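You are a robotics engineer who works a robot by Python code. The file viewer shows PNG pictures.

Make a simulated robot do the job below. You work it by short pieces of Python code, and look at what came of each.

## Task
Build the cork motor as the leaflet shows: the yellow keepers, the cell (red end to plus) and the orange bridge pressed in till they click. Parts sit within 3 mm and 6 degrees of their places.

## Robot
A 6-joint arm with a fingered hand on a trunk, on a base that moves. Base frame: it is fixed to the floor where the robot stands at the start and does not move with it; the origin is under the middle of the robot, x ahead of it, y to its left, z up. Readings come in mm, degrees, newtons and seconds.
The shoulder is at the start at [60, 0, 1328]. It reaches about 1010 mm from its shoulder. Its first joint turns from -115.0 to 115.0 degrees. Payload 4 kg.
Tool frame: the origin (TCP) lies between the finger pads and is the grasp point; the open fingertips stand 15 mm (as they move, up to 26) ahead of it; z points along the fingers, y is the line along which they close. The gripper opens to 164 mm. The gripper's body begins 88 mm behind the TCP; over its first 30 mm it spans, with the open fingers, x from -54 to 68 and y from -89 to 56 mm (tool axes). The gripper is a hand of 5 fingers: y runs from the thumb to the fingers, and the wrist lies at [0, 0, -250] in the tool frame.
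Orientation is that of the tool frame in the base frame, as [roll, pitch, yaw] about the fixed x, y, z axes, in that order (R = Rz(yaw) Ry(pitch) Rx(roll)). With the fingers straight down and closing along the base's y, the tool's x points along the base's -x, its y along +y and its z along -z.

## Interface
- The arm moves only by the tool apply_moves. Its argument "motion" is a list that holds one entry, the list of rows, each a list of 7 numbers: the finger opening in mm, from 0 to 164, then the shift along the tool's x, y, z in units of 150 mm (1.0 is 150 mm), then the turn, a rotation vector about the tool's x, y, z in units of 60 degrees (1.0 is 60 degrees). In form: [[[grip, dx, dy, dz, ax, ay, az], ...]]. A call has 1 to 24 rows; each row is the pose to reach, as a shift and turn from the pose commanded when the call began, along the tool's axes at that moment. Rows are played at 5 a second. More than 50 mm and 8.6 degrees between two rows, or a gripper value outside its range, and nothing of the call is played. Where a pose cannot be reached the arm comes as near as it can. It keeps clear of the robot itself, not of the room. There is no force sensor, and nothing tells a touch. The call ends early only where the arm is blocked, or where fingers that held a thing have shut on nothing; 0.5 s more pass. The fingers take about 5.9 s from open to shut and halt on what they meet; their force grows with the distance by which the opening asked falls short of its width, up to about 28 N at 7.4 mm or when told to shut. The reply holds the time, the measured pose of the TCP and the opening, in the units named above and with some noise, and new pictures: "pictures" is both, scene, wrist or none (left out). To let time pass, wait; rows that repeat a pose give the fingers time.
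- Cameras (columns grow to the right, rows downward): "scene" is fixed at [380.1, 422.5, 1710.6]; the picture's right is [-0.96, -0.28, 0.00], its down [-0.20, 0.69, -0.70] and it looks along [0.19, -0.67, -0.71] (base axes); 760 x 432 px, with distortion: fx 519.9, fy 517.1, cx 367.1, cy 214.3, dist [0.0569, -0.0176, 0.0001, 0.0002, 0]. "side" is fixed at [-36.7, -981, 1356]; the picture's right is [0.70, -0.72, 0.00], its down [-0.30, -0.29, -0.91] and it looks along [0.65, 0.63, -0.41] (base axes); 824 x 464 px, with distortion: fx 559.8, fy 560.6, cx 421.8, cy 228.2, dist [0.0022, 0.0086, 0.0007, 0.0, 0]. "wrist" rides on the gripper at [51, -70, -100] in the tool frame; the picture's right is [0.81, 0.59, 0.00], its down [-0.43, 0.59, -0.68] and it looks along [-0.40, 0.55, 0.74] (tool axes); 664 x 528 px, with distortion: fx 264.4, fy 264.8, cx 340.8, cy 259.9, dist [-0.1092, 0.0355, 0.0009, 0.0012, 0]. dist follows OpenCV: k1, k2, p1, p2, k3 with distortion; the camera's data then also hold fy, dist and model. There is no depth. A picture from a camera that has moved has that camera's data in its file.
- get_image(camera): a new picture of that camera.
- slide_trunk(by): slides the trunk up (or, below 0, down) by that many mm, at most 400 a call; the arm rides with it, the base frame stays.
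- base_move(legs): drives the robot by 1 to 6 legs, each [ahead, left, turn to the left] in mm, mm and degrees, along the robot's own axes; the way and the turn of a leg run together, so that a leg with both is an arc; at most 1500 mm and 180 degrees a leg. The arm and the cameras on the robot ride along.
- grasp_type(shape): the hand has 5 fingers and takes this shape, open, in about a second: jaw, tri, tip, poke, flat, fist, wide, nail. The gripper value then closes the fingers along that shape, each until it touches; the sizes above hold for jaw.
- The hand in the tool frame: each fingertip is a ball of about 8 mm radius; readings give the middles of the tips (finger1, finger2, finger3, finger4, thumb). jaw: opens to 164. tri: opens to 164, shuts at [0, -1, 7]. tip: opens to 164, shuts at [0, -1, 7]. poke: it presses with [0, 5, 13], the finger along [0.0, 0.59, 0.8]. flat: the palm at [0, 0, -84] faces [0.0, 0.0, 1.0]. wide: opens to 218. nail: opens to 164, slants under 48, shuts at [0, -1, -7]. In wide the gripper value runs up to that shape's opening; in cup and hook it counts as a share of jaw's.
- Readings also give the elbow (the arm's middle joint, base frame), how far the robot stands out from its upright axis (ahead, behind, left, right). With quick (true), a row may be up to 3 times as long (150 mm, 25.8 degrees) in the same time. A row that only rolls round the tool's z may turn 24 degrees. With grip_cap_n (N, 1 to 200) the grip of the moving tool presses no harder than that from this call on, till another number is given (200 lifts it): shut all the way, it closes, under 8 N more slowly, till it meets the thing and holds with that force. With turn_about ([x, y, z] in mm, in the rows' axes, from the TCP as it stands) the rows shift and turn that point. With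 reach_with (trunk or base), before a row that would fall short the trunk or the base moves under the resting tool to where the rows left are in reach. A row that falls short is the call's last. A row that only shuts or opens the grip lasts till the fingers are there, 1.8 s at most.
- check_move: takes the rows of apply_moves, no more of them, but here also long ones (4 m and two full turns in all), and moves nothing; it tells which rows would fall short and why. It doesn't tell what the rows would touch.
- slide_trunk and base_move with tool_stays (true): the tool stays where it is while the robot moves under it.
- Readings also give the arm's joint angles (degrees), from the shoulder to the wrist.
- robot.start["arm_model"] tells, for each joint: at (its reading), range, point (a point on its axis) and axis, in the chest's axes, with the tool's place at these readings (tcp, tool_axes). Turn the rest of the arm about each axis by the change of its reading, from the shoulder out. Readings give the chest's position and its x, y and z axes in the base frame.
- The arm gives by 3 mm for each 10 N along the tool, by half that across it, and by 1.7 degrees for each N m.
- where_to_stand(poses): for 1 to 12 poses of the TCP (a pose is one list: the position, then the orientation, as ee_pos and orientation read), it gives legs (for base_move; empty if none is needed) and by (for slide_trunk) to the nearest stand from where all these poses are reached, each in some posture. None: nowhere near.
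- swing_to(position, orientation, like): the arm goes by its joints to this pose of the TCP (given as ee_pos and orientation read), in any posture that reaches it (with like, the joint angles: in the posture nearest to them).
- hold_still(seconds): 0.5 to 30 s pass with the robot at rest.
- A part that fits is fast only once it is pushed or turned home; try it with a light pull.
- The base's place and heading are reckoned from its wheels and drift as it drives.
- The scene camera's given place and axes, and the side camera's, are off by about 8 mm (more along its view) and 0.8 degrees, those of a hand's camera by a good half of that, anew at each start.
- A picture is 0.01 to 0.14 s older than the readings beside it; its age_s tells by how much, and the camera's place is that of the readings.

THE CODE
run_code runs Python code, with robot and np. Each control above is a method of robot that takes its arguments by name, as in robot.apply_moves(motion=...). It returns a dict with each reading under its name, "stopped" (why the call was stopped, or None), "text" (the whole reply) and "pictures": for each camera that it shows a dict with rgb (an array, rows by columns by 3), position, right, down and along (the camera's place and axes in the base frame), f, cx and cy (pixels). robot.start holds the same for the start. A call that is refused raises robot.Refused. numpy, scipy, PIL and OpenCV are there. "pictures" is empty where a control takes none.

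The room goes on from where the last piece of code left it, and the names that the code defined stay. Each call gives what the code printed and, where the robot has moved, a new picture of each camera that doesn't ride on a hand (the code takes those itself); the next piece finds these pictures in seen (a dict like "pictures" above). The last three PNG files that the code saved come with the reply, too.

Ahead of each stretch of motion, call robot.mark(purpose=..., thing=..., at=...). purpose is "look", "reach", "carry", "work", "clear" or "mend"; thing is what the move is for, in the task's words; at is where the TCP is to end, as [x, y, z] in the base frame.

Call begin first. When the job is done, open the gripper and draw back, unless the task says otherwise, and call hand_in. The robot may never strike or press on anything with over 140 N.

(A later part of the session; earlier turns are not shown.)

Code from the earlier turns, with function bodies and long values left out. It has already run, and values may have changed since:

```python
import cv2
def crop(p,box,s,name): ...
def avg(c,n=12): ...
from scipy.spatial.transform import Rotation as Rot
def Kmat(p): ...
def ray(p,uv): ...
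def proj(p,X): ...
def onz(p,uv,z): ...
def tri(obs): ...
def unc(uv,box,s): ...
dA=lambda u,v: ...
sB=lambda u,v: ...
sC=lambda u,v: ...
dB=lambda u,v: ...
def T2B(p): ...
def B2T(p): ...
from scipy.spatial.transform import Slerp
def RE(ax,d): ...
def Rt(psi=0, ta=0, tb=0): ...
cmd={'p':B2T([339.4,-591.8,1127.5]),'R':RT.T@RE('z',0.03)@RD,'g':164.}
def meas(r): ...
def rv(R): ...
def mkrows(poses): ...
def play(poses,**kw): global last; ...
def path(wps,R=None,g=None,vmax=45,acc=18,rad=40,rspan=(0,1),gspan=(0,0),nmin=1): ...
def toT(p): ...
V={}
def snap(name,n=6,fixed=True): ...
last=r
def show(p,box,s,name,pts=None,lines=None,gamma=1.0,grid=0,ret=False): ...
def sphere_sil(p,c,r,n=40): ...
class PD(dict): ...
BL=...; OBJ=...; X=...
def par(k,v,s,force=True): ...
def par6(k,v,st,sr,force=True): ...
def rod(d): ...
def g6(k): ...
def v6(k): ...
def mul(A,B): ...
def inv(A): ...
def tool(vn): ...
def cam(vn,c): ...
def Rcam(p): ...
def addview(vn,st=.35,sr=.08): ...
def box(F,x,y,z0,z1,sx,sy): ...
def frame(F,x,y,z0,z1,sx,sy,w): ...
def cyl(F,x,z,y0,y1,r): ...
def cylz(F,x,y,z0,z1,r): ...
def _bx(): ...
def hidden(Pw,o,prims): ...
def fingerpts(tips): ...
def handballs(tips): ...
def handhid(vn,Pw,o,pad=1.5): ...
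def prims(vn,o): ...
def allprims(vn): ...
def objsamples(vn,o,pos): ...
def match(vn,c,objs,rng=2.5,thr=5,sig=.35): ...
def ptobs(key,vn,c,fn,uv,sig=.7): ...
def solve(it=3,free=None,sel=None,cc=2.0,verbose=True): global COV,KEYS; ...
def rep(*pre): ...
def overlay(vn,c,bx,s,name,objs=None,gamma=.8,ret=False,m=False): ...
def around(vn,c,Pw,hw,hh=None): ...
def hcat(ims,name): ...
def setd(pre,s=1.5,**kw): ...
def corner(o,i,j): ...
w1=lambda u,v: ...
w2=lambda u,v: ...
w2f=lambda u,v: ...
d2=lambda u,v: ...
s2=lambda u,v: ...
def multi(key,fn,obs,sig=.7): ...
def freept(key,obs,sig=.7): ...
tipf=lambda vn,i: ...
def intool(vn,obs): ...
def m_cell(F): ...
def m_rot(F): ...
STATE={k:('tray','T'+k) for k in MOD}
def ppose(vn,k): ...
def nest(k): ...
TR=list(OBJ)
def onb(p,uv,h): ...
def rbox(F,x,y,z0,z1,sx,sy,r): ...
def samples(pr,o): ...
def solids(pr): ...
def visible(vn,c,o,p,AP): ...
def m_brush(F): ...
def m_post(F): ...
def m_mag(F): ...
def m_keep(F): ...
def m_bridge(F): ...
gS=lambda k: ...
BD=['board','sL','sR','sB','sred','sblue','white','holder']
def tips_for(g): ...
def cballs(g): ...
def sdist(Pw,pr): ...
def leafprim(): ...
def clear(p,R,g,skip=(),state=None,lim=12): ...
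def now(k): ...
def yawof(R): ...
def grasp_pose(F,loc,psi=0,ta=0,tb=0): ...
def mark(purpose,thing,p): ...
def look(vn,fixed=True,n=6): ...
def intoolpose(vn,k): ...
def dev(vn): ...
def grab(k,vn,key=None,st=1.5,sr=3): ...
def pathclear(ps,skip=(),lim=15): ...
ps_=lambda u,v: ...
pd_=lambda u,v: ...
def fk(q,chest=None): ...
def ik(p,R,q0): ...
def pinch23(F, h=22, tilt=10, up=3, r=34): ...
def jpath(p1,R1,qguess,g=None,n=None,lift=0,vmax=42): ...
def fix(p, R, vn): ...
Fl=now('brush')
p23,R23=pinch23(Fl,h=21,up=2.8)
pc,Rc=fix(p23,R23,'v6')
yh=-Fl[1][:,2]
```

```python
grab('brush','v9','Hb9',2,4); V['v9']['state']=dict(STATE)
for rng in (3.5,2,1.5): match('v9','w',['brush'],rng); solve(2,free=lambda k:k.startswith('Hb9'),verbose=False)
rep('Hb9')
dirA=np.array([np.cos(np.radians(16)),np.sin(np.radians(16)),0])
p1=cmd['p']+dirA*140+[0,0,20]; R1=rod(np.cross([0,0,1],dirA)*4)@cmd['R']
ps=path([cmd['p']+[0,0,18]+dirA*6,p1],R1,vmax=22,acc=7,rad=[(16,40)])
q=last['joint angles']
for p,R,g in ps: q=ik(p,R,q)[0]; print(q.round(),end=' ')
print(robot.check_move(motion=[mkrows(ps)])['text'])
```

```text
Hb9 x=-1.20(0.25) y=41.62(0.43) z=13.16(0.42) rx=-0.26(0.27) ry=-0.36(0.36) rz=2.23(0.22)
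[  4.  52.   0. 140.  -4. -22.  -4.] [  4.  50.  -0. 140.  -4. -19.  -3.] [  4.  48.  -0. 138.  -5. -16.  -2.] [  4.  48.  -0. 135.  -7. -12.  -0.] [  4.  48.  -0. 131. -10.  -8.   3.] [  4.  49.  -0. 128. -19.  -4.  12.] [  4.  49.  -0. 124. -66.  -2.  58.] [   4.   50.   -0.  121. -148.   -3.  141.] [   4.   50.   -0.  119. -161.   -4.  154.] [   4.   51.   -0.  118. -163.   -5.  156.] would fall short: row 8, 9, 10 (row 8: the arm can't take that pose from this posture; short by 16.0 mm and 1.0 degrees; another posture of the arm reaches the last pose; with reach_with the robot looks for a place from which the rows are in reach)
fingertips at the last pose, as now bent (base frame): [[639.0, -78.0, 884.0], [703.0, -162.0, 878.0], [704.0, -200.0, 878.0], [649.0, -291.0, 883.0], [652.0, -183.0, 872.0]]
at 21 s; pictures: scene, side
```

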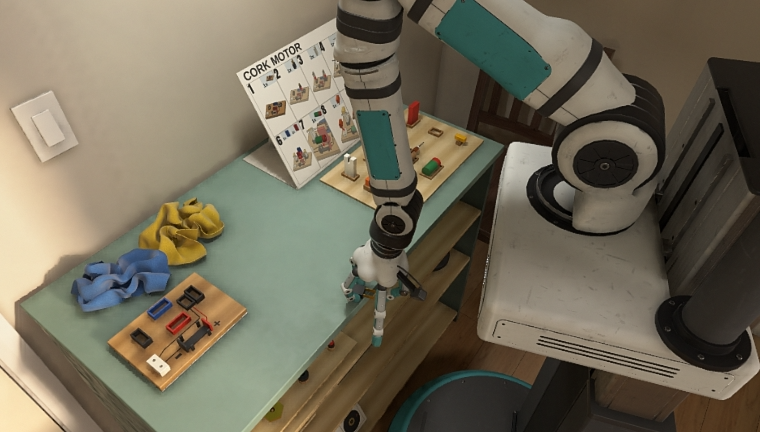

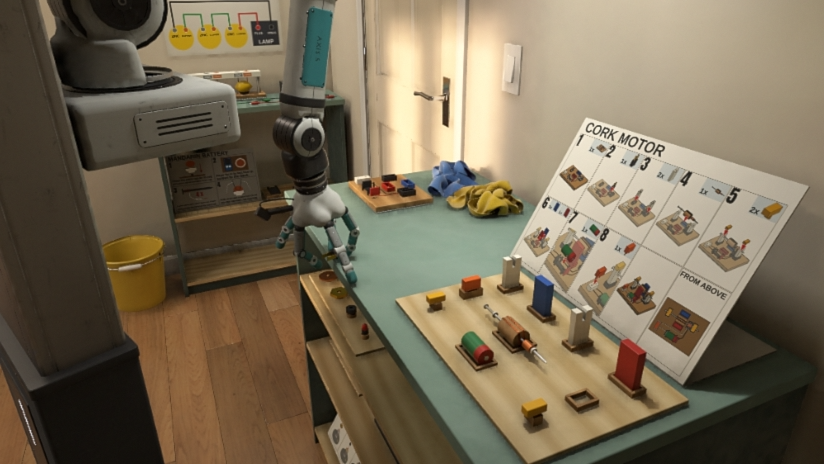

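```python
from scipy.interpolate import PchipInterpolator, make_interp_spline, BSpline
def qpath(qs,g=None,vmax=30,rmax=8.0,ramp=3):
    q0=ik(cmd['p'],cmd['R'],last['joint angles'])[0]; Q=np.array([q0]+list(qs),float); k=min(2,len(Q)-1); g=cmd['g'] if g is None else g
    sp=BSpline(np.r_[[0]*k,np.linspace(0,1,len(Q)-k+1),[1]*k],Q,k); us=np.linspace(0,1,200); F=[fk(q) for q in sp(us)]
    s=np.r_[0,np.cumsum([max(np.linalg.norm(b[0]-a[0])/vmax,np.linalg.norm(rv(b[1]@a[1].T))/rmax) for a,b in zip(F,F[1:])])]
    for n in range(2,90):
        j=np.arange(n); v=np.minimum(1,np.minimum((j+.6)/ramp,(n-j-.4)/ramp))
        if v.sum()>=s[-1]: break
    return [fk(sp(np.interp(x*s[-1],s,us)))+(g,) for x in np.cumsum(v)/v.sum()]
qa=ik(cmd['p']+[0,0,26]+dirA*8,cmd['R'],last['joint angles'])[0]
ps=qpath([qa,[1,48,0,118,0,14,-4]],vmax=25)
print([p.round() for p,R,g in ps],pathclear(ps,('brush',))); c=robot.check_move(motion=[mkrows(ps)])['text']; print(c)
if c.startswith('every row') and min(p[2] for p,R,g in ps[3:])>872:
    mark('mend','brush block',(771,217,913)); play(ps); v=look('v10'); print(last['fingertips'])
    overlay('v10','w',(280,160,450,340),4.5,'a.png')
```

```text
[array([567.,  28., 865.]), array([576.,  31., 871.]), array([593.,  37., 876.]), array([613.,  44., 879.]), array([632.,  53., 884.]), array([651.,  62., 889.]), array([666.,  71., 895.]), array([675.,  77., 899.]), array([679.,  79., 900.])] {'table': (5.3, (2, 2), 0)}
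every row is in reach
fingertips at the last pose, as now bent (base frame): [[624.0, -58.0, 905.0], [687.0, -142.0, 894.0], [688.0, -180.0, 894.0], [635.0, -271.0, 906.0], [636.0, -164.0, 894.0]]
t 23.0 stopped None cmd [678.6   79.16 900.28] meas-cmd [ 0.93 -1.34  0.62] [-0.09 -0.11 -0.24] open 44.2
  tips [[17.8, 24.2, 6.8], [-17.8, 24.6, 6.0], [-0.8, -30.5, 7.0]] q [1.1, 48.2, 0.0, 117.9, -0.7, 13.9, -3.3] chestz 1326.2
[[113.7, -36.8, -11.0], [17.8, 24.2, 6.8], [-17.8, 24.6, 6.0], [-111.7, -37.2, -10.9], [-0.8, -30.5, 7.0]]
at 23 s; pictures: scene, side, a.png
```

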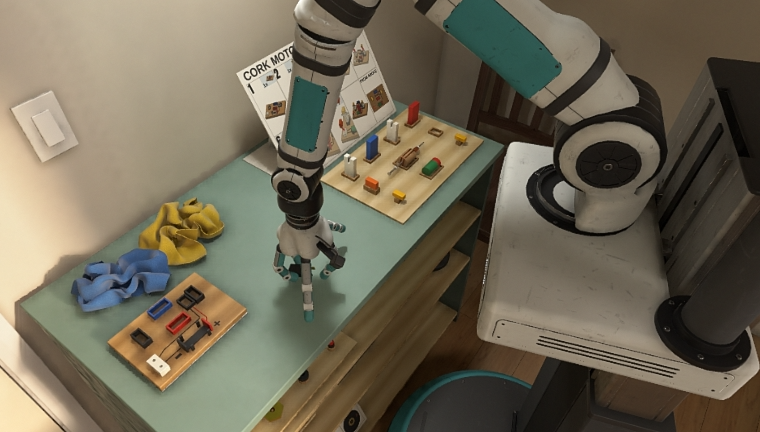

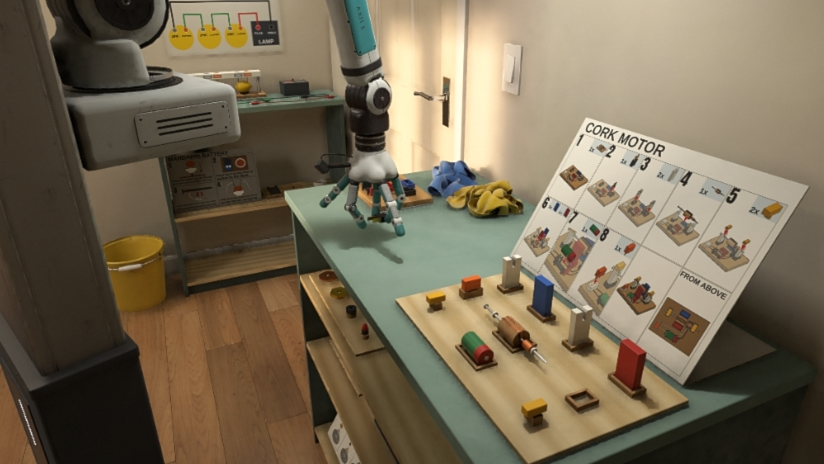

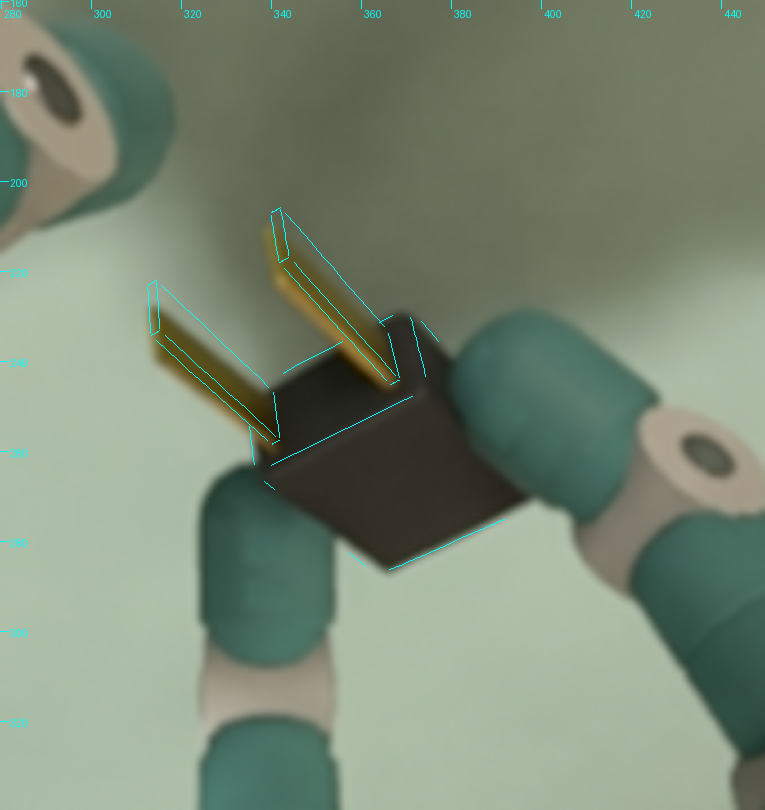

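```python
def refit_held(k,vn,key,rngs=(4,2.5,1.5,1.5),cams='w',st=2,sr=4):
    grab(k,vn,key,st,sr); V[vn]['state']=dict(STATE)
    for rng in rngs:
        for c in cams: match(vn,c,[k],rng if c=='w' else min(rng,1.5))
        solve(2,free=lambda x:x.startswith(key+'.'),verbose=False)
    rep(key)
refit_held('brush','v10','Hb10',(5,4,2.5,1.5,1.5))
Hb=intoolpose('v10','brush'); print(Hb,'pinch in block',mul(inv(Hb),(np.array([0,24.4,6.5]),np.eye(3)))[0])
def standpose(az,res,loc=(-35,-87,0)):
    zt_=np.array([np.cos(np.radians(az)),np.sin(np.radians(az)),0]); Rb=np.c_[np.cross(zt_,[0,0,1]),zt_,[0,0,1]]@RE('x',-res); Rs=Rb@Hb[1].T
    return mul(g6('board'),(np.array(loc,float),np.eye(3)))[0]-Rs@Hb[0],Rs
for az,res in [(70,0),(70,6),(80,0),(80,6)]:
    pS,Rs=standpose(az,res); print(az,res,pS,clear(pS,Rs,44,('brush',)),clear(pS,Rs,56,('brush',)),ik(pS,Rs,[12,75,0,104,120,76,0])[0].round())
overlay('v10','w',(280,190,430,320),5,'a.png')
```

```text
Hb10 x=-0.47(0.21) y=42.63(0.34) z=14.61(0.35) rx=0.83(0.31) ry=-1.37(0.39) rz=-3.71(0.24)
(array([-0.47, 42.63, 14.61]), array([[ 1.  , -0.03, -0.02],
       [-0.03, -0.19, -0.98],
       [ 0.03,  0.98, -0.19]])) pinch in block [ 0.76 -4.56 19.42]
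70 0 [772.08 208.41 909.72] [('board', -0.6, (2, 'k2')), ('table', 10.0, (1, 'k1'))] [('board', -4.7, (2, 'k2')), ('table', 7.0, (1, 'k1'))] [ 14.  78.  -0. 100. 117.  79.   3.]
70 6 [773.68 212.82 910.15] [('board', 1.5, (2, 'k2'))] [('board', -2.5, (2, 'k2'))] [ 13.  74.   0. 103. 118.  72.   4.]
80 0 [773.2  208.34 909.72] [('board', 0.2, (2, 'k2')), ('table', 10.0, (1, 'k1'))] [('board', -2.8, (2, 'k2')), ('table', 7.0, (1, 'k1'))] [ 17.  79.   0.  93. 104.  77.   9.]
80 6 [774.02 212.96 910.15] [('board', 1.9, (2, 'k2'))] [('board', -1.3, (2, 'k2'))] [ 15.  75.   0.  96. 104.  71.   9.]
at 23 s; pictures: a.png
```

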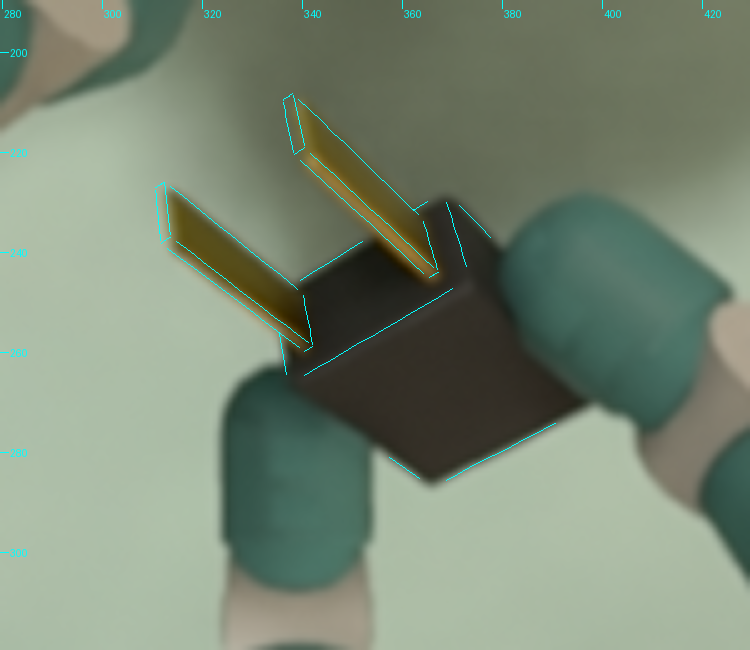

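```python
pS,Rs=standpose(80,4); ph=pS+[0,0,14]
q1=ik(ph,Rs,[15,75,0,96,104,72,9])[0]; ps0=qpath([q1],vmax=1e4,rmax=6.5); n=len(ps0)
j=np.arange(n); vv=np.minimum(1,np.minimum((j+.6)/3,(n-j-.4)/3)); u=np.cumsum(vv)/vv.sum()
ps=[(cmd['p']+(ph-cmd['p'])*x+[0,0,32*np.sin(np.pi*x)],R,g) for x,(p,R,g) in zip(u,ps0)]
q=last['joint angles']; qs=[]
for p,R,g in ps: q=ik(p,R,q)[0]; qs.append(q.round())
print(n,qs[::3],pathclear(ps,('brush',),25)); c=robot.check_move(motion=[mkrows(ps)])['text']; print(c)
```

```text
25 [array([  1.,  48.,  -0., 118.,   1.,  15.,  -4.]), array([  2.,  49.,  -0., 111.,   9.,  27.,   1.]), array([  5.,  52.,  -0., 103.,  18.,  41.,   8.]), array([ 8., 55., -0., 96., 29., 51., 14.]), array([11., 59., -0., 92., 40., 57., 19.]), array([14., 62., -0., 92., 55., 61., 20.]), array([17., 66., -0., 93., 72., 64., 18.]), array([17., 71., -0., 96., 92., 69., 13.]), array([ 16.,  74.,  -0.,  97., 104.,  73.,   9.])] {'board': (15.1, (2, 'k2'), 24)}
Traceback (most recent call last):
  File "code28", line 8, in <module>
    print(n,qs[::3],pathclear(ps,('brush',),25)); c=robot.check_move(motion=[mkrows(ps)])['text']; print(c)
                                                    ~~~~~~~~~~~~~~~~^^^^^^^^^^^^^^^^^^^^^
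Refused: the rows must be a list of 1 to 24 entries
at 23 s; pictures: none, as the robot has not moved
```

```python
ps0=qpath([q1],vmax=1e4,rmax=7.3); n=len(ps0)
j=np.arange(n); vv=np.minimum(1,np.minimum((j+.6)/3,(n-j-.4)/3)); u=np.cumsum(vv)/vv.sum()
ps=[(cmd['p']+(ph-cmd['p'])*x+[0,0,20*np.sin(np.pi*x)],R,g) for x,(p,R,g) in zip(u,ps0)]
pcq=pathclear(ps,('brush',),25); print(n,pcq); c=robot.check_move(motion=[mkrows(ps)])['text']; print(c)
if c.startswith('every row') and min(x[0] for x in pcq.values())>12:
    play(ps); v=look('v11'); print(last['fingertips'])
    overlay('v11','w',(230,130,500,400),4,'a.png')
```

```text
23 {'board': (15.1, (2, 'k2'), 22)}
every row is in reach
fingertips at the last pose, as now bent (base frame): [[895.0, -132.0, 960.0], [814.0, -80.0, 899.0], [783.0, -62.0, 899.0], [704.0, -13.0, 965.0], [807.0, -59.0, 951.0]]
t 28.2 stopped None cmd [773.75 211.42 924.06] meas-cmd [ 0.58 -2.92  0.34] [-0.05 -0.05  0.25] open 44.0
  tips [[18.1, 24.8, 7.0], [-17.7, 24.0, 7.2], [-0.8, -30.5, 7.0]] q [16.1, 74.7, 0.0, 96.8, 103.3, 73.2, 9.7] chestz 1327.9
[[113.7, -36.8, -11.0], [18.1, 24.8, 7.0], [-17.7, 24.0, 7.2], [-111.7, -37.2, -10.9], [-0.8, -30.5, 7.0]]
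at 28 s; pictures: scene, side, a.png
```

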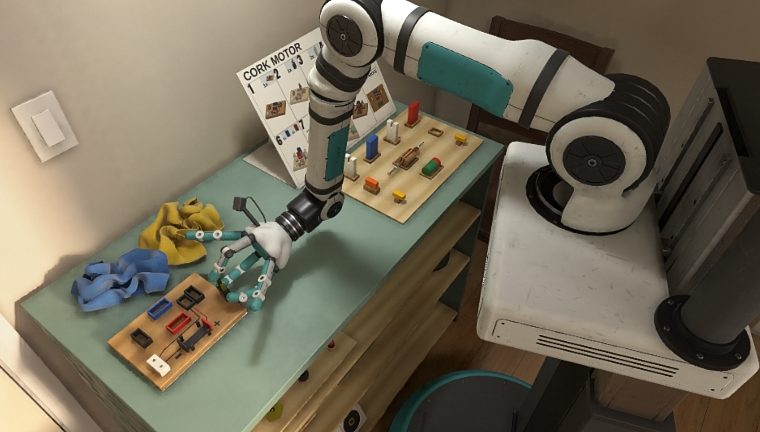

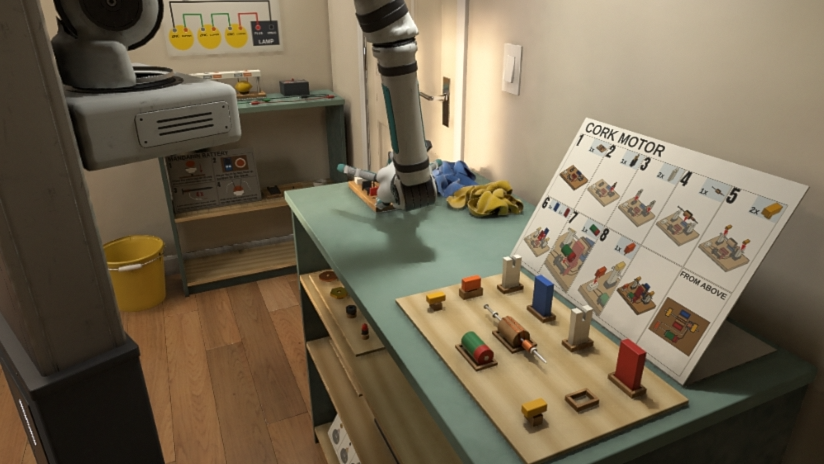

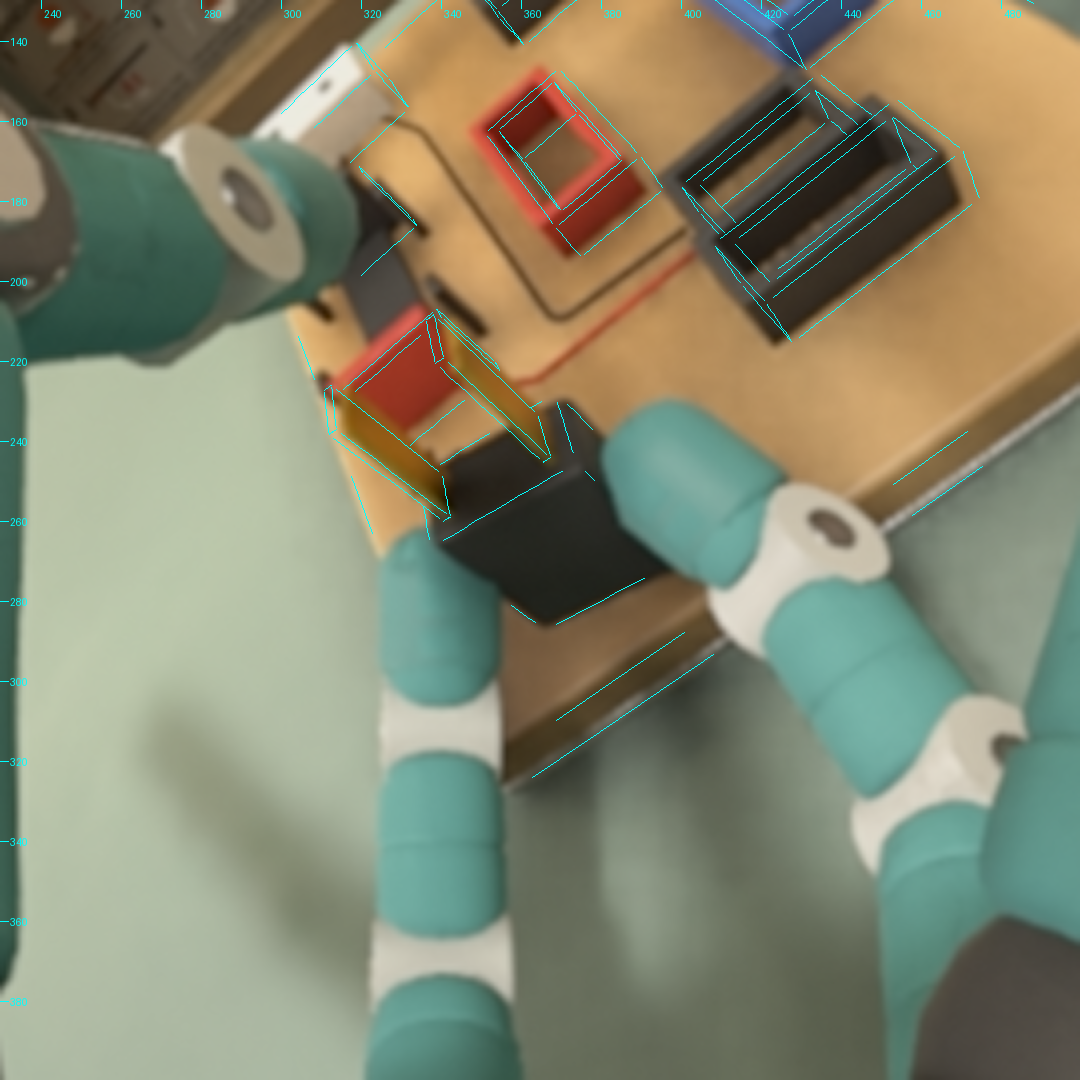

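```python
bp=lambda fn:(lambda: mul(g6('board'),(np.array(fn(),float),np.eye(3)))[0])
w11=lambda u,v:unc((u,v),(230,130),4)
ptobs('a','v11','w',bp(lambda:(gS('ax')-gS('px')/2-gS('w'),gS('yR')-gS('py')/2-gS('w'),0)),w11(775,346),1)
ptobs('b','v11','w',bp(lambda:(gS('ax')+gS('px')/2+gS('w'),gS('yR')-gS('py')/2-gS('w'),0)),w11(963,205),1)
ptobs('c','v11','w',bp(lambda:(gS('xr')-gS('mx')/2-gS('w'),gS('ym')+gS('my')/2+gS('w'),gS('mh'))),w11(469,128),1)
ptobs('d','v11','w',bp(lambda:(gS('xr')+gS('mx')/2+gS('w'),gS('ym')+gS('my')/2+gS('w'),gS('mh'))),w11(538,65),1)
solve(2)
for rng in (3,2,1.5,1.5):
    for vn,c in [('v11','w'),('v0','s'),('v0','d'),('v5','w')]: match(vn,c,BD,rng if vn=='v11' else 1.5)
    solve(2)
rep('board','dboard','dS','dW','dC','he','t_v11')
refit_held('brush','v11','Hb11',(2,1.5),st=.5,sr=1)
overlay('v11','w',(280,70,500,270),5.5,'a.png')
t,R=mul(inv(g6('board')),ppose('v11','brush')); print(t,R[:,2],dev('v11'))
```

```text
n 3553 med 0.23 step 0.144
n 3937 med 0.24 step 0.633
n 4057 med 0.25 step 0.205
n 3984 med 0.25 step 0.105
n 3975 med 0.25 step 0.073
board x=807.59(0.43) y=302.14(0.58) z=866.03(0.51) rx=0.12(0.07) ry=-0.06(0.08) rz=-0.26(0.09)
dboard sx=150.13(0.38) sy=198.66(0.45) h=11.62(0.19)
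dS ax=25.74(0.15) yL=60.77(0.33) yR=-60.24(0.22) yB=-42.64(0.24) xr=-1.32(0.14) xb=53.18(0.16) ym=2.01(0.23) w=3.31(0.08) px=30.44(0.21) py=8.93(0.20) ph=13.45(0.15) bx=24.12(0.26) by=14.56(0.18) bh=10.83(0.19) mx=14.42(0.15) my=34.67(0.29) mh=11.20(0.13)
dW x=-41.76(0.41) y=77.15(0.36) sx=37.66(0.67) sy=19.02(0.42) h=14.12(0.23)
dC x=-49.03(0.53) y=0.99(0.30) gap=52.89(0.81) t=2.23(0.46) sx=24.96(0.96) h=19.13(2.16)
he x=-4.89(0.38) y=6.23(0.39) z=1.44(0.46) rx=-0.43(0.05) ry=0.33(0.06) rz=-0.26(0.06)
t_v11 x=0.19(0.33) y=-0.20(0.32) z=-0.01(0.33) rx=-0.03(0.07) ry=0.02(0.07) rz=-0.02(0.07)
Hb11 x=0.57(0.17) y=42.77(0.24) z=13.54(0.25) rx=-0.07(0.29) ry=2.06(0.36) rz=1.23(0.23)
[-32.5  -91.31  12.92] [0.03 0.07 1.  ] [ 0.85 -2.56 -0.52 -0.06  0.06  0.21]
at 28 s; pictures: a.png
```

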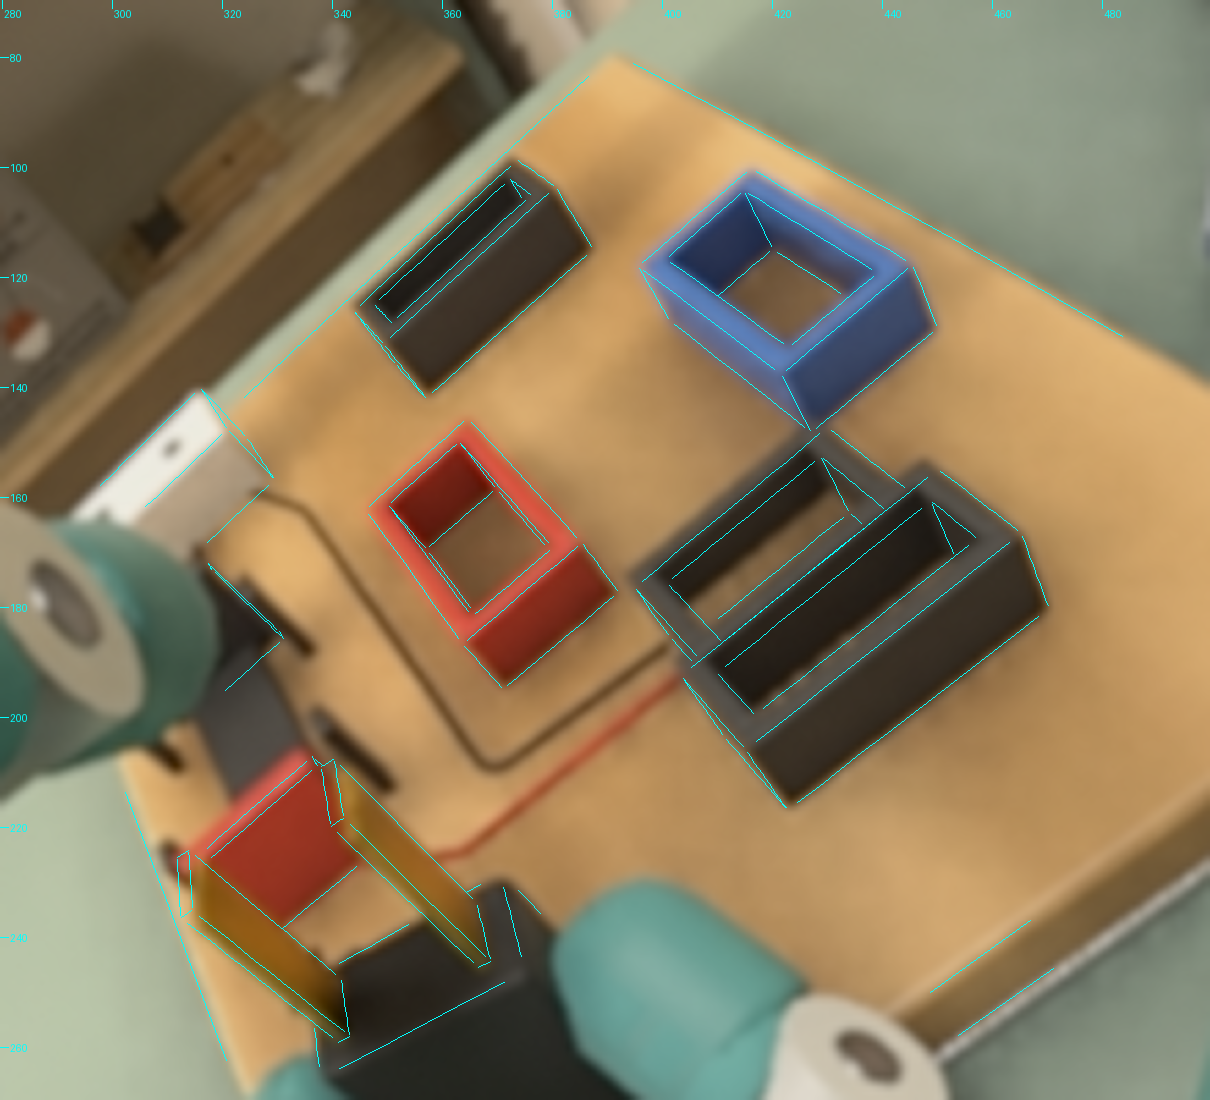

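```python
setd('dS',1.5,ax=26,yL=61,yR=-59,yB=-39.5,xr=-1,xb=53,ym=1,w=(3,.3),px=(31,.3),py=(13,.15),ph=12,bx=(25,.3),by=(15,.2),bh=8,mx=(15,.3),my=(35,.3),mh=10)
w11b=lambda u,v:unc((u,v),(280,70),5.5)
ptobs('e','v11','w',bp(lambda:(gS('ax')+gS('px')/2+gS('w'),gS('yR')+gS('py')/2+gS('w'),gS('ph'))),w11b(922,458),.5)
ptobs('f','v11','w',bp(lambda:(gS('ax')-gS('bx')/2-gS('w'),gS('yB')+gS('by')/2+gS('w'),gS('bh'))),w11b(627,575),.5)
for k in list(BL):
    if len(k)==3 and k[2] in BD: del BL[k]
solve(2)
for rng in (2,1.5,1.5,1.2):
    for vn,c in [('v11','w'),('v0','s'),('v0','d'),('v5','w')]: match(vn,c,BD,rng if vn=='v11' else 1.2)
    solve(2,verbose=False)
rep('board','dboard','dS')
overlay('v11','w',(330,85,490,225),6,'b.png')
t,R=mul(inv(g6('board')),ppose('v11','brush')); print(t,R[:,2])
d=np.array([0,-86.5-t[1],-t[2]-.3]); print(d)
if abs(d[2]+13)<2:
    play(path([cmd['p']+d*[1,1,.5],cmd['p']+d],vmax=4,acc=3,rad=5)); v=look('v12')
    overlay('v12','w',(280,170,470,350),4,'a.png')
```

```text
n 3320 med 0.23 step 0.1
board x=807.65(0.37) y=302.51(0.54) z=865.89(0.47) rx=0.11(0.07) ry=-0.06(0.08) rz=-0.24(0.08)
dboard sx=150.21(0.35) sy=199.03(0.42) h=11.64(0.20)
dS ax=25.96(0.14) yL=62.52(0.32) yR=-58.64(0.21) yB=-37.42(0.22) xr=-1.37(0.14) xb=53.16(0.16) ym=1.79(0.22) w=3.05(0.06) px=30.84(0.15) py=12.98(0.11) ph=13.06(0.14) bx=24.89(0.18) by=14.83(0.13) bh=9.08(0.14) mx=14.84(0.11) my=35.00(0.21) mh=11.28(0.13)
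[-32.68 -91.54  13.03] [0.03 0.07 1.  ]
[  0.     5.04 -13.33]
t 29.6 stopped None cmd [773.75 216.46 910.73] meas-cmd [-0.38 -2.45 -0.63] [-0.05 -0.05  0.35] open 43.6
  tips [[18.3, 23.3, 5.4], [-17.7, 24.0, 7.2], [-0.8, -30.5, 7.0]] q [15.4, 76.8, 0.0, 95.0, 104.1, 73.2, 9.4] chestz 1328.0
at 30 s; pictures: scene, side, b.png, a.png
```

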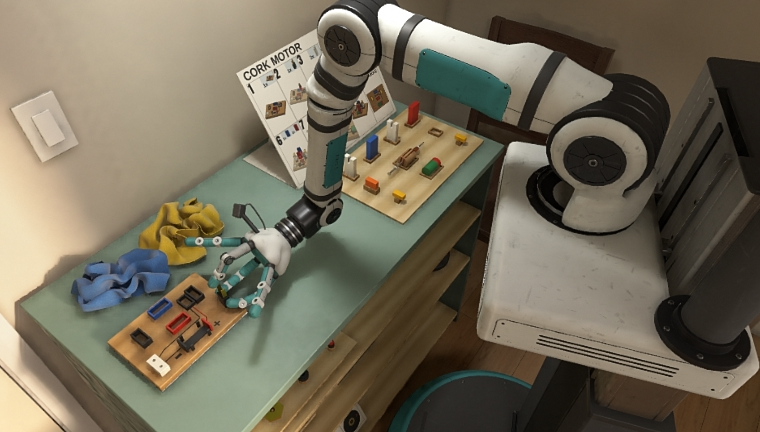

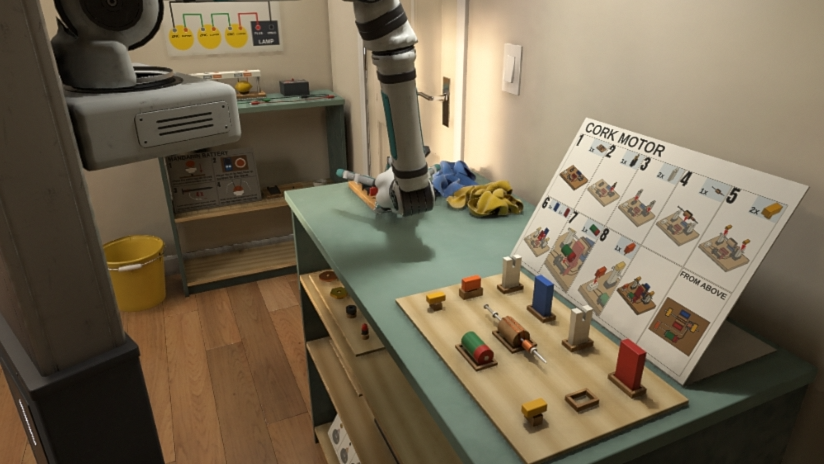

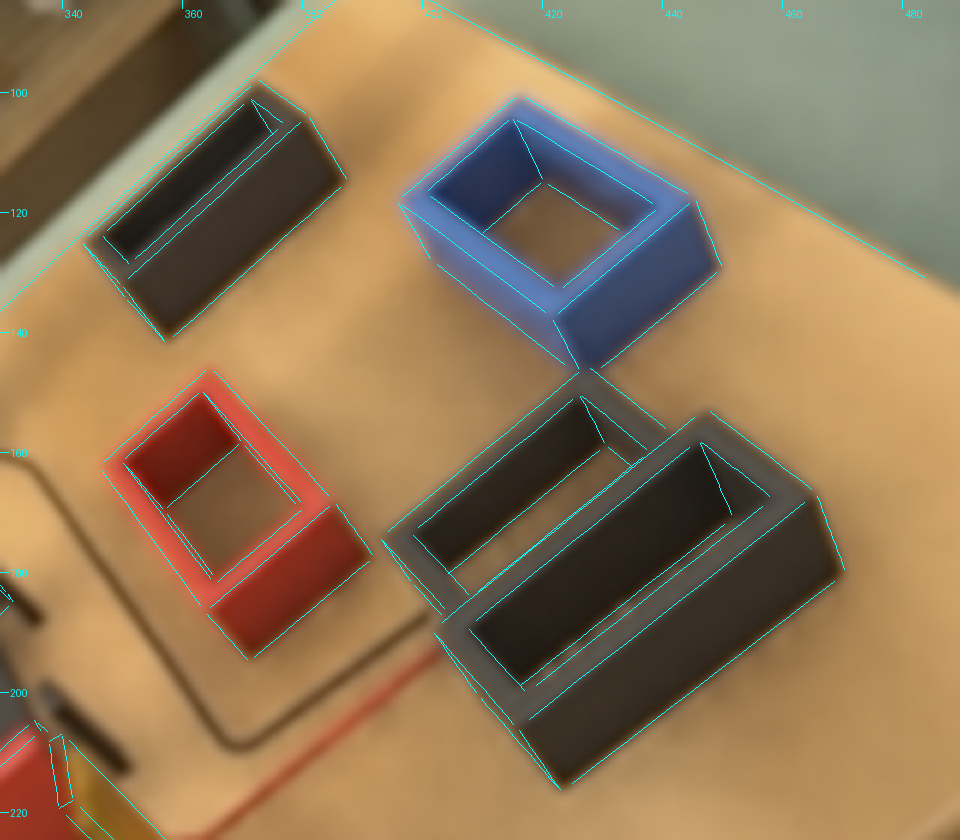

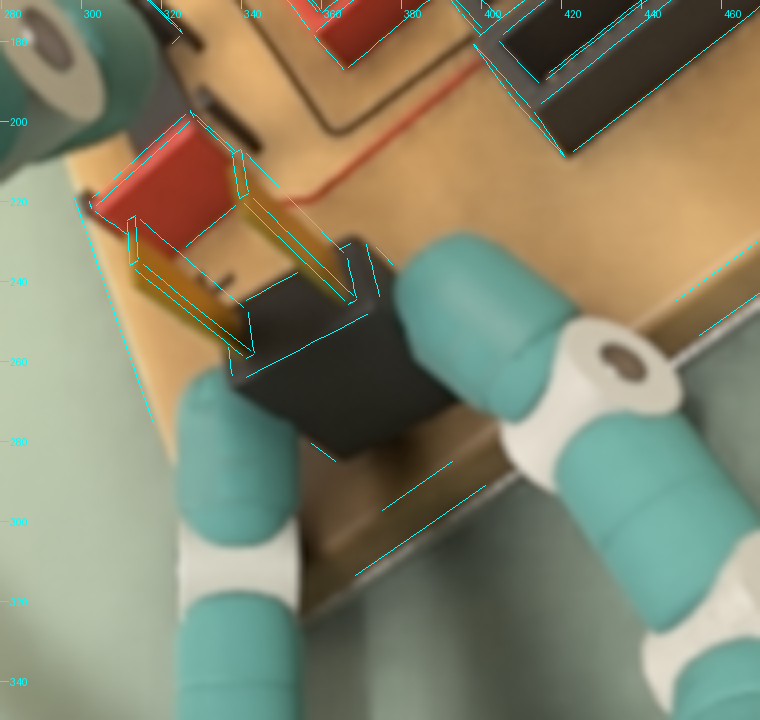

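```python
for rng in (2,1.5): match('v12','w',BD,rng); solve(2,verbose=False)
refit_held('brush','v12','Hb12',(3,2,1.5),st=1,sr=3)
t,R=mul(inv(g6('board')),ppose('v12','brush')); print(t,R[:,2],yawof(R))
yw=yawof(R); par6('Bb1',[t[0],t[1],0,0,0,yw],[2,2,0],[0,0,4]); STATE['brush']=('board','Bb1')
ydir=cmd['R'][:,1]; p0=cmd['p'].copy(); R0=cmd['R'].copy()
ps=[(p0-ydir*.4045*(g-44)*1.1,R0,g) for g in (48,52,56,60)]
ps+=[(ps[-1][0]+[0,0,z],R0,60) for z in (6,18,34)]
gp,gR=grasp_pose(now('brush'),(0,0,22),-180 if abs(yw)<90 else 0,0,-4); print(gp,gR[:,1])
pa=ps[-1][0]; pb=gp+[0,0,52]; sl=Slerp([0,1],Rot.from_matrix([R0,gR])); n=12
vv=np.minimum(1,np.minimum((np.arange(n)+1)/2,(n-np.arange(n)-.4)/2.5)); u=np.cumsum(vv)/vv.sum()
ps+=[(pa+(pb-pa)*x+[0,0,34*np.sin(np.pi*x**.6)],sl(min(x,1)).as_matrix(),60-28*x) for x in u]
q=last['joint angles']; qs=[]
for p,R,g in ps: q=ik(p,R,q)[0]; qs.append(q.round())
pcq=pathclear(ps[3:],(),15); print(qs[::4],pcq,pathclear(ps[8:])); c=robot.check_move(motion=[mkrows(ps)])['text']; print(c)
if c.startswith('every row') and pcq['brush'][0]>1:
    mark('mend','brush block',gp); play(ps); v=look('v13')
    overlay('v13','w',(200,60,520,390),3.5,'a.png')
```

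```text
Hb12 x=0.06(0.20) y=41.02(0.30) z=14.48(0.34) rx=4.10(0.34) ry=-1.15(0.34) rz=-0.24(0.23)
[-34.02 -85.09   1.2 ] [0.02 0.   1.  ] -10.959920873036875
[772.97 217.65 894.42] [-0.19 -0.98  0.  ]
[array([ 15.,  77.,   0.,  95., 105.,  73.,   9.]), array([ 15.,  75.,   0.,  97., 105.,  73.,   9.]), array([ 13.,  59.,   0., 108., 103.,  61.,  14.]), array([  3.,  47.,   0., 110.,  86.,  30.,  39.]), array([ -8.,  50.,   0.,  99.,   6.,  24., 124.])] {'brush': (1.8, (2, 2), 0), 'board': (2.8, (2, 'k2'), 0)} {}
every row is in reach
fingertips at the last pose, as now bent (base frame): [[915.0, -91.0, 965.0], [804.0, -94.0, 941.0], [773.0, -76.0, 938.0], [723.0, 25.0, 949.0], [816.0, -39.0, 939.0]]
t 34.3 stopped None cmd [772.97 217.65 946.42] meas-cmd [ 1.55 -1.83 -0.52] [-0.12 -0.08 -0.06] open 33.9
  tips [[15.0, 19.5, 7.3], [-14.3, 20.0, 5.6], [0.7, -25.1, 6.4]] q [-10.1, 51.8, 0.0, 95.4, -5.5, 29.9, 136.3] chestz 1327.0
at 34 s; pictures: scene, side, a.png
```

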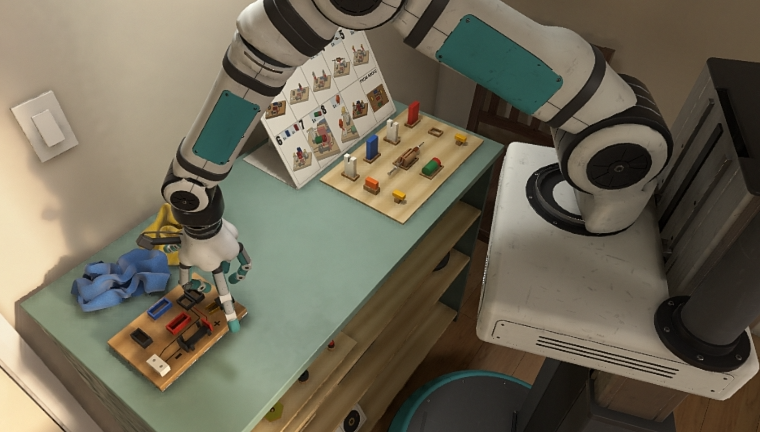

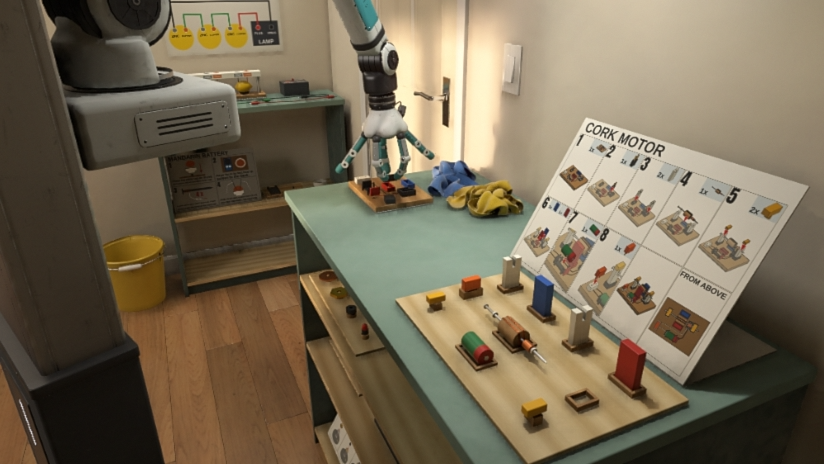

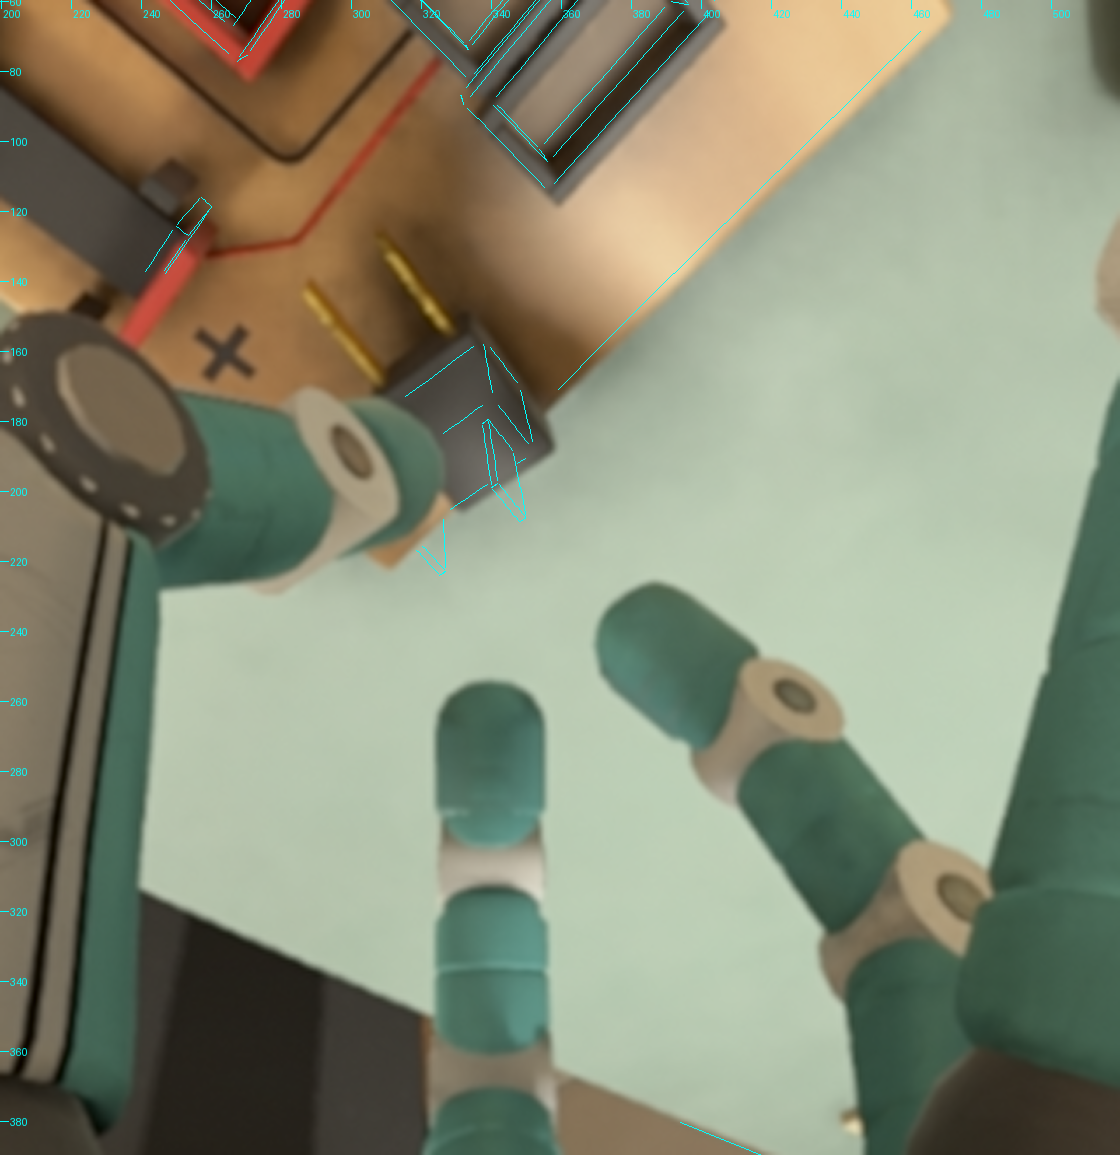

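```python
def shift(a,b,bx):
    A=a['f32'][bx[1]:bx[3],bx[0]:bx[2]].mean(2).astype(np.float32); B=b['f32'][bx[1]:bx[3],bx[0]:bx[2]].mean(2).astype(np.float32)
    cc,W=cv2.findTransformECC(A,B,np.eye(2,3,dtype=np.float32),cv2.MOTION_TRANSLATION,(3,50,1e-6),None,1); return W[:,2],round(cc,3)
print(shift(V['v0']['s'],V['v13']['s'],(104,325,178,396)),shift(V['v0']['s'],V['v11']['s'],(104,325,178,396)),shift(V['v0']['s'],V['v13']['s'],(10,90,80,170)))
w13=lambda u,v:unc((u,v),(200,60),3.5)
ptobs('a','v13','w',bp(lambda:(gS('ax')-gS('px')/2-gS('w'),gS('yR')-gS('py')/2-gS('w'),gS('ph'))),w13(558,206),.5)
ptobs('b','v13','w',bp(lambda:(gS('ax')+gS('px')/2+gS('w'),gS('yR')-gS('py')/2-gS('w'),gS('ph'))),w13(727,24),.5)
ptobs('c','v13','w',bp(lambda:(gS('xr')-gS('mx')/2-gS('w'),gS('ym')-gS('my')/2-gS('w'),gS('mh'))),w13(248,84),.5)
par6('lie2',[771,204,873,0,0,-101],5,[0,0,5]); STATE['brush']=('lie2','Lbrush'); V['v13']['state']=dict(STATE)
BL[('con','lie2')]=lambda:np.array([(X['lie2.z']-7-X['board.z'])/.2])
lp=lambda vn,k,p:(lambda: mul(ppose(vn,k),(np.array(p,float),np.eye(3)))[0])
sg=np.sign(ppose('v13','brush')[1][0,0]); up=np.sign(ppose('v13','brush')[1][2,1]); print(sg,up)
ptobs('d','v13','w',lp('v13','brush',(sg*11.5,up*6.5,.5)),w13(555,449),1); ptobs('e','v13','w',lp('v13','brush',(-sg*11.5,up*6.5,.5)),w13(462,511),1)
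ptobs('f','v13','w',lp('v13','brush',(sg*8,up*4,53)),w13(381,246),1); ptobs('g','v13','w',lp('v13','brush',(-sg*8,up*4,53)),w13(305,290),1)
solve(3)
for rng in (2.5,1.5,1.5):
    match('v13','w',BD+['brush','table'],rng)
    for vn in('v11','v12'): match(vn,'w',BD,1.5)
    solve(2,verbose=False)
rep('he','board','dS','lie2','t_v13','t_v11','t_v12','tray'); print(mul(inv(g6('board')),now('brush'))[0])
overlay('v13','w',(170,0,450,230),4.5,'a.png')
Fl=now('brush')
for tilt in (0,5,10):
    p23,R23=pinch23(Fl,h=23,tilt=tilt,up=2.8,r=32); print(tilt,p23,clear(p23,R23,62),clear(p23,R23,44))
```

```text
(array([0.06, 0.14], dtype=float32), 0.933) (array([ 0., -0.], dtype=float32), 1.0) (array([0.28, 0.55], dtype=float32), 0.664)
1.0 -1.0
n 4674 med 0.25 step 0.061
he x=-4.81(0.29) y=4.98(0.29) z=0.39(0.30) rx=-0.47(0.05) ry=0.30(0.05) rz=-0.31(0.05)
board x=807.39(0.29) y=301.25(0.33) z=867.27(0.29) rx=0.14(0.06) ry=-0.17(0.06) rz=-0.20(0.06)
dS ax=25.81(0.09) yL=62.16(0.23) yR=-58.84(0.16) yB=-37.65(0.15) xr=-1.61(0.08) xb=52.96(0.11) ym=1.68(0.14) w=3.08(0.02) px=30.87(0.08) py=12.81(0.06) ph=13.27(0.08) bx=24.90(0.09) by=14.93(0.07) bh=9.17(0.07) mx=14.82(0.05) my=34.97(0.09) mh=11.31(0.07)
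lie2 x=771.39(0.28) y=203.21(0.28) z=874.20(0.35) rz=-101.85(0.23)
t_v13 x=0.32(0.21) y=0.81(0.29) z=-0.24(0.24) rx=-0.07(0.06) ry=0.13(0.07) rz=-0.01(0.06)
t_v11 x=-0.08(0.21) y=-0.60(0.23) z=-0.08(0.24) rx=-0.03(0.06) ry=0.00(0.06) rz=0.00(0.06)
t_v12 x=-0.35(0.20) y=-0.21(0.23) z=0.36(0.24) rx=-0.00(0.06) ry=-0.02(0.06) rz=-0.03(0.06)
tray x=742.33(0.30) y=-372.53(0.30) z=857.86(0.34) rx=-0.08(0.04) ry=-0.10(0.06) rz=-0.60(0.06)
[-35.64 -98.14   7.28]
0 [781.44 251.06 884.  ] [('brush', 2.3, (2, 2)), ('board', 1.3, (4, 2)), ('sred', -3.1, (4, 2))] [('brush', -3.0, (2, 2)), ('board', 1.3, (4, 2)), ('sred', -1.4, (4, 2)), ('holder', 9.3, (4, 2))]
5 [781.54 251.56 881.72] [('brush', 2.3, (2, 2)), ('board', -4.3, (4, 2)), ('sred', -4.4, (4, 2))] [('brush', -3.0, (2, 2)), ('board', -3.5, (4, 2)), ('sred', -2.7, (4, 2)), ('holder', 9.2, (4, 2))]
10 [781.61 251.86 879.4 ] [('brush', 2.3, (1, 2)), ('board', -10.0, (4, 2)), ('sred', -8.7, (4, 'k2')), ('table', 7.7, (4, 2))] [('brush', -3.0, (1, 2)), ('board', -8.4, (4, 2)), ('sred', -7.6, (4, 'k2')), ('holder', 9.0, (4, 2)), ('table', 9.3, (4, 2))]
at 34 s; pictures: a.png
```

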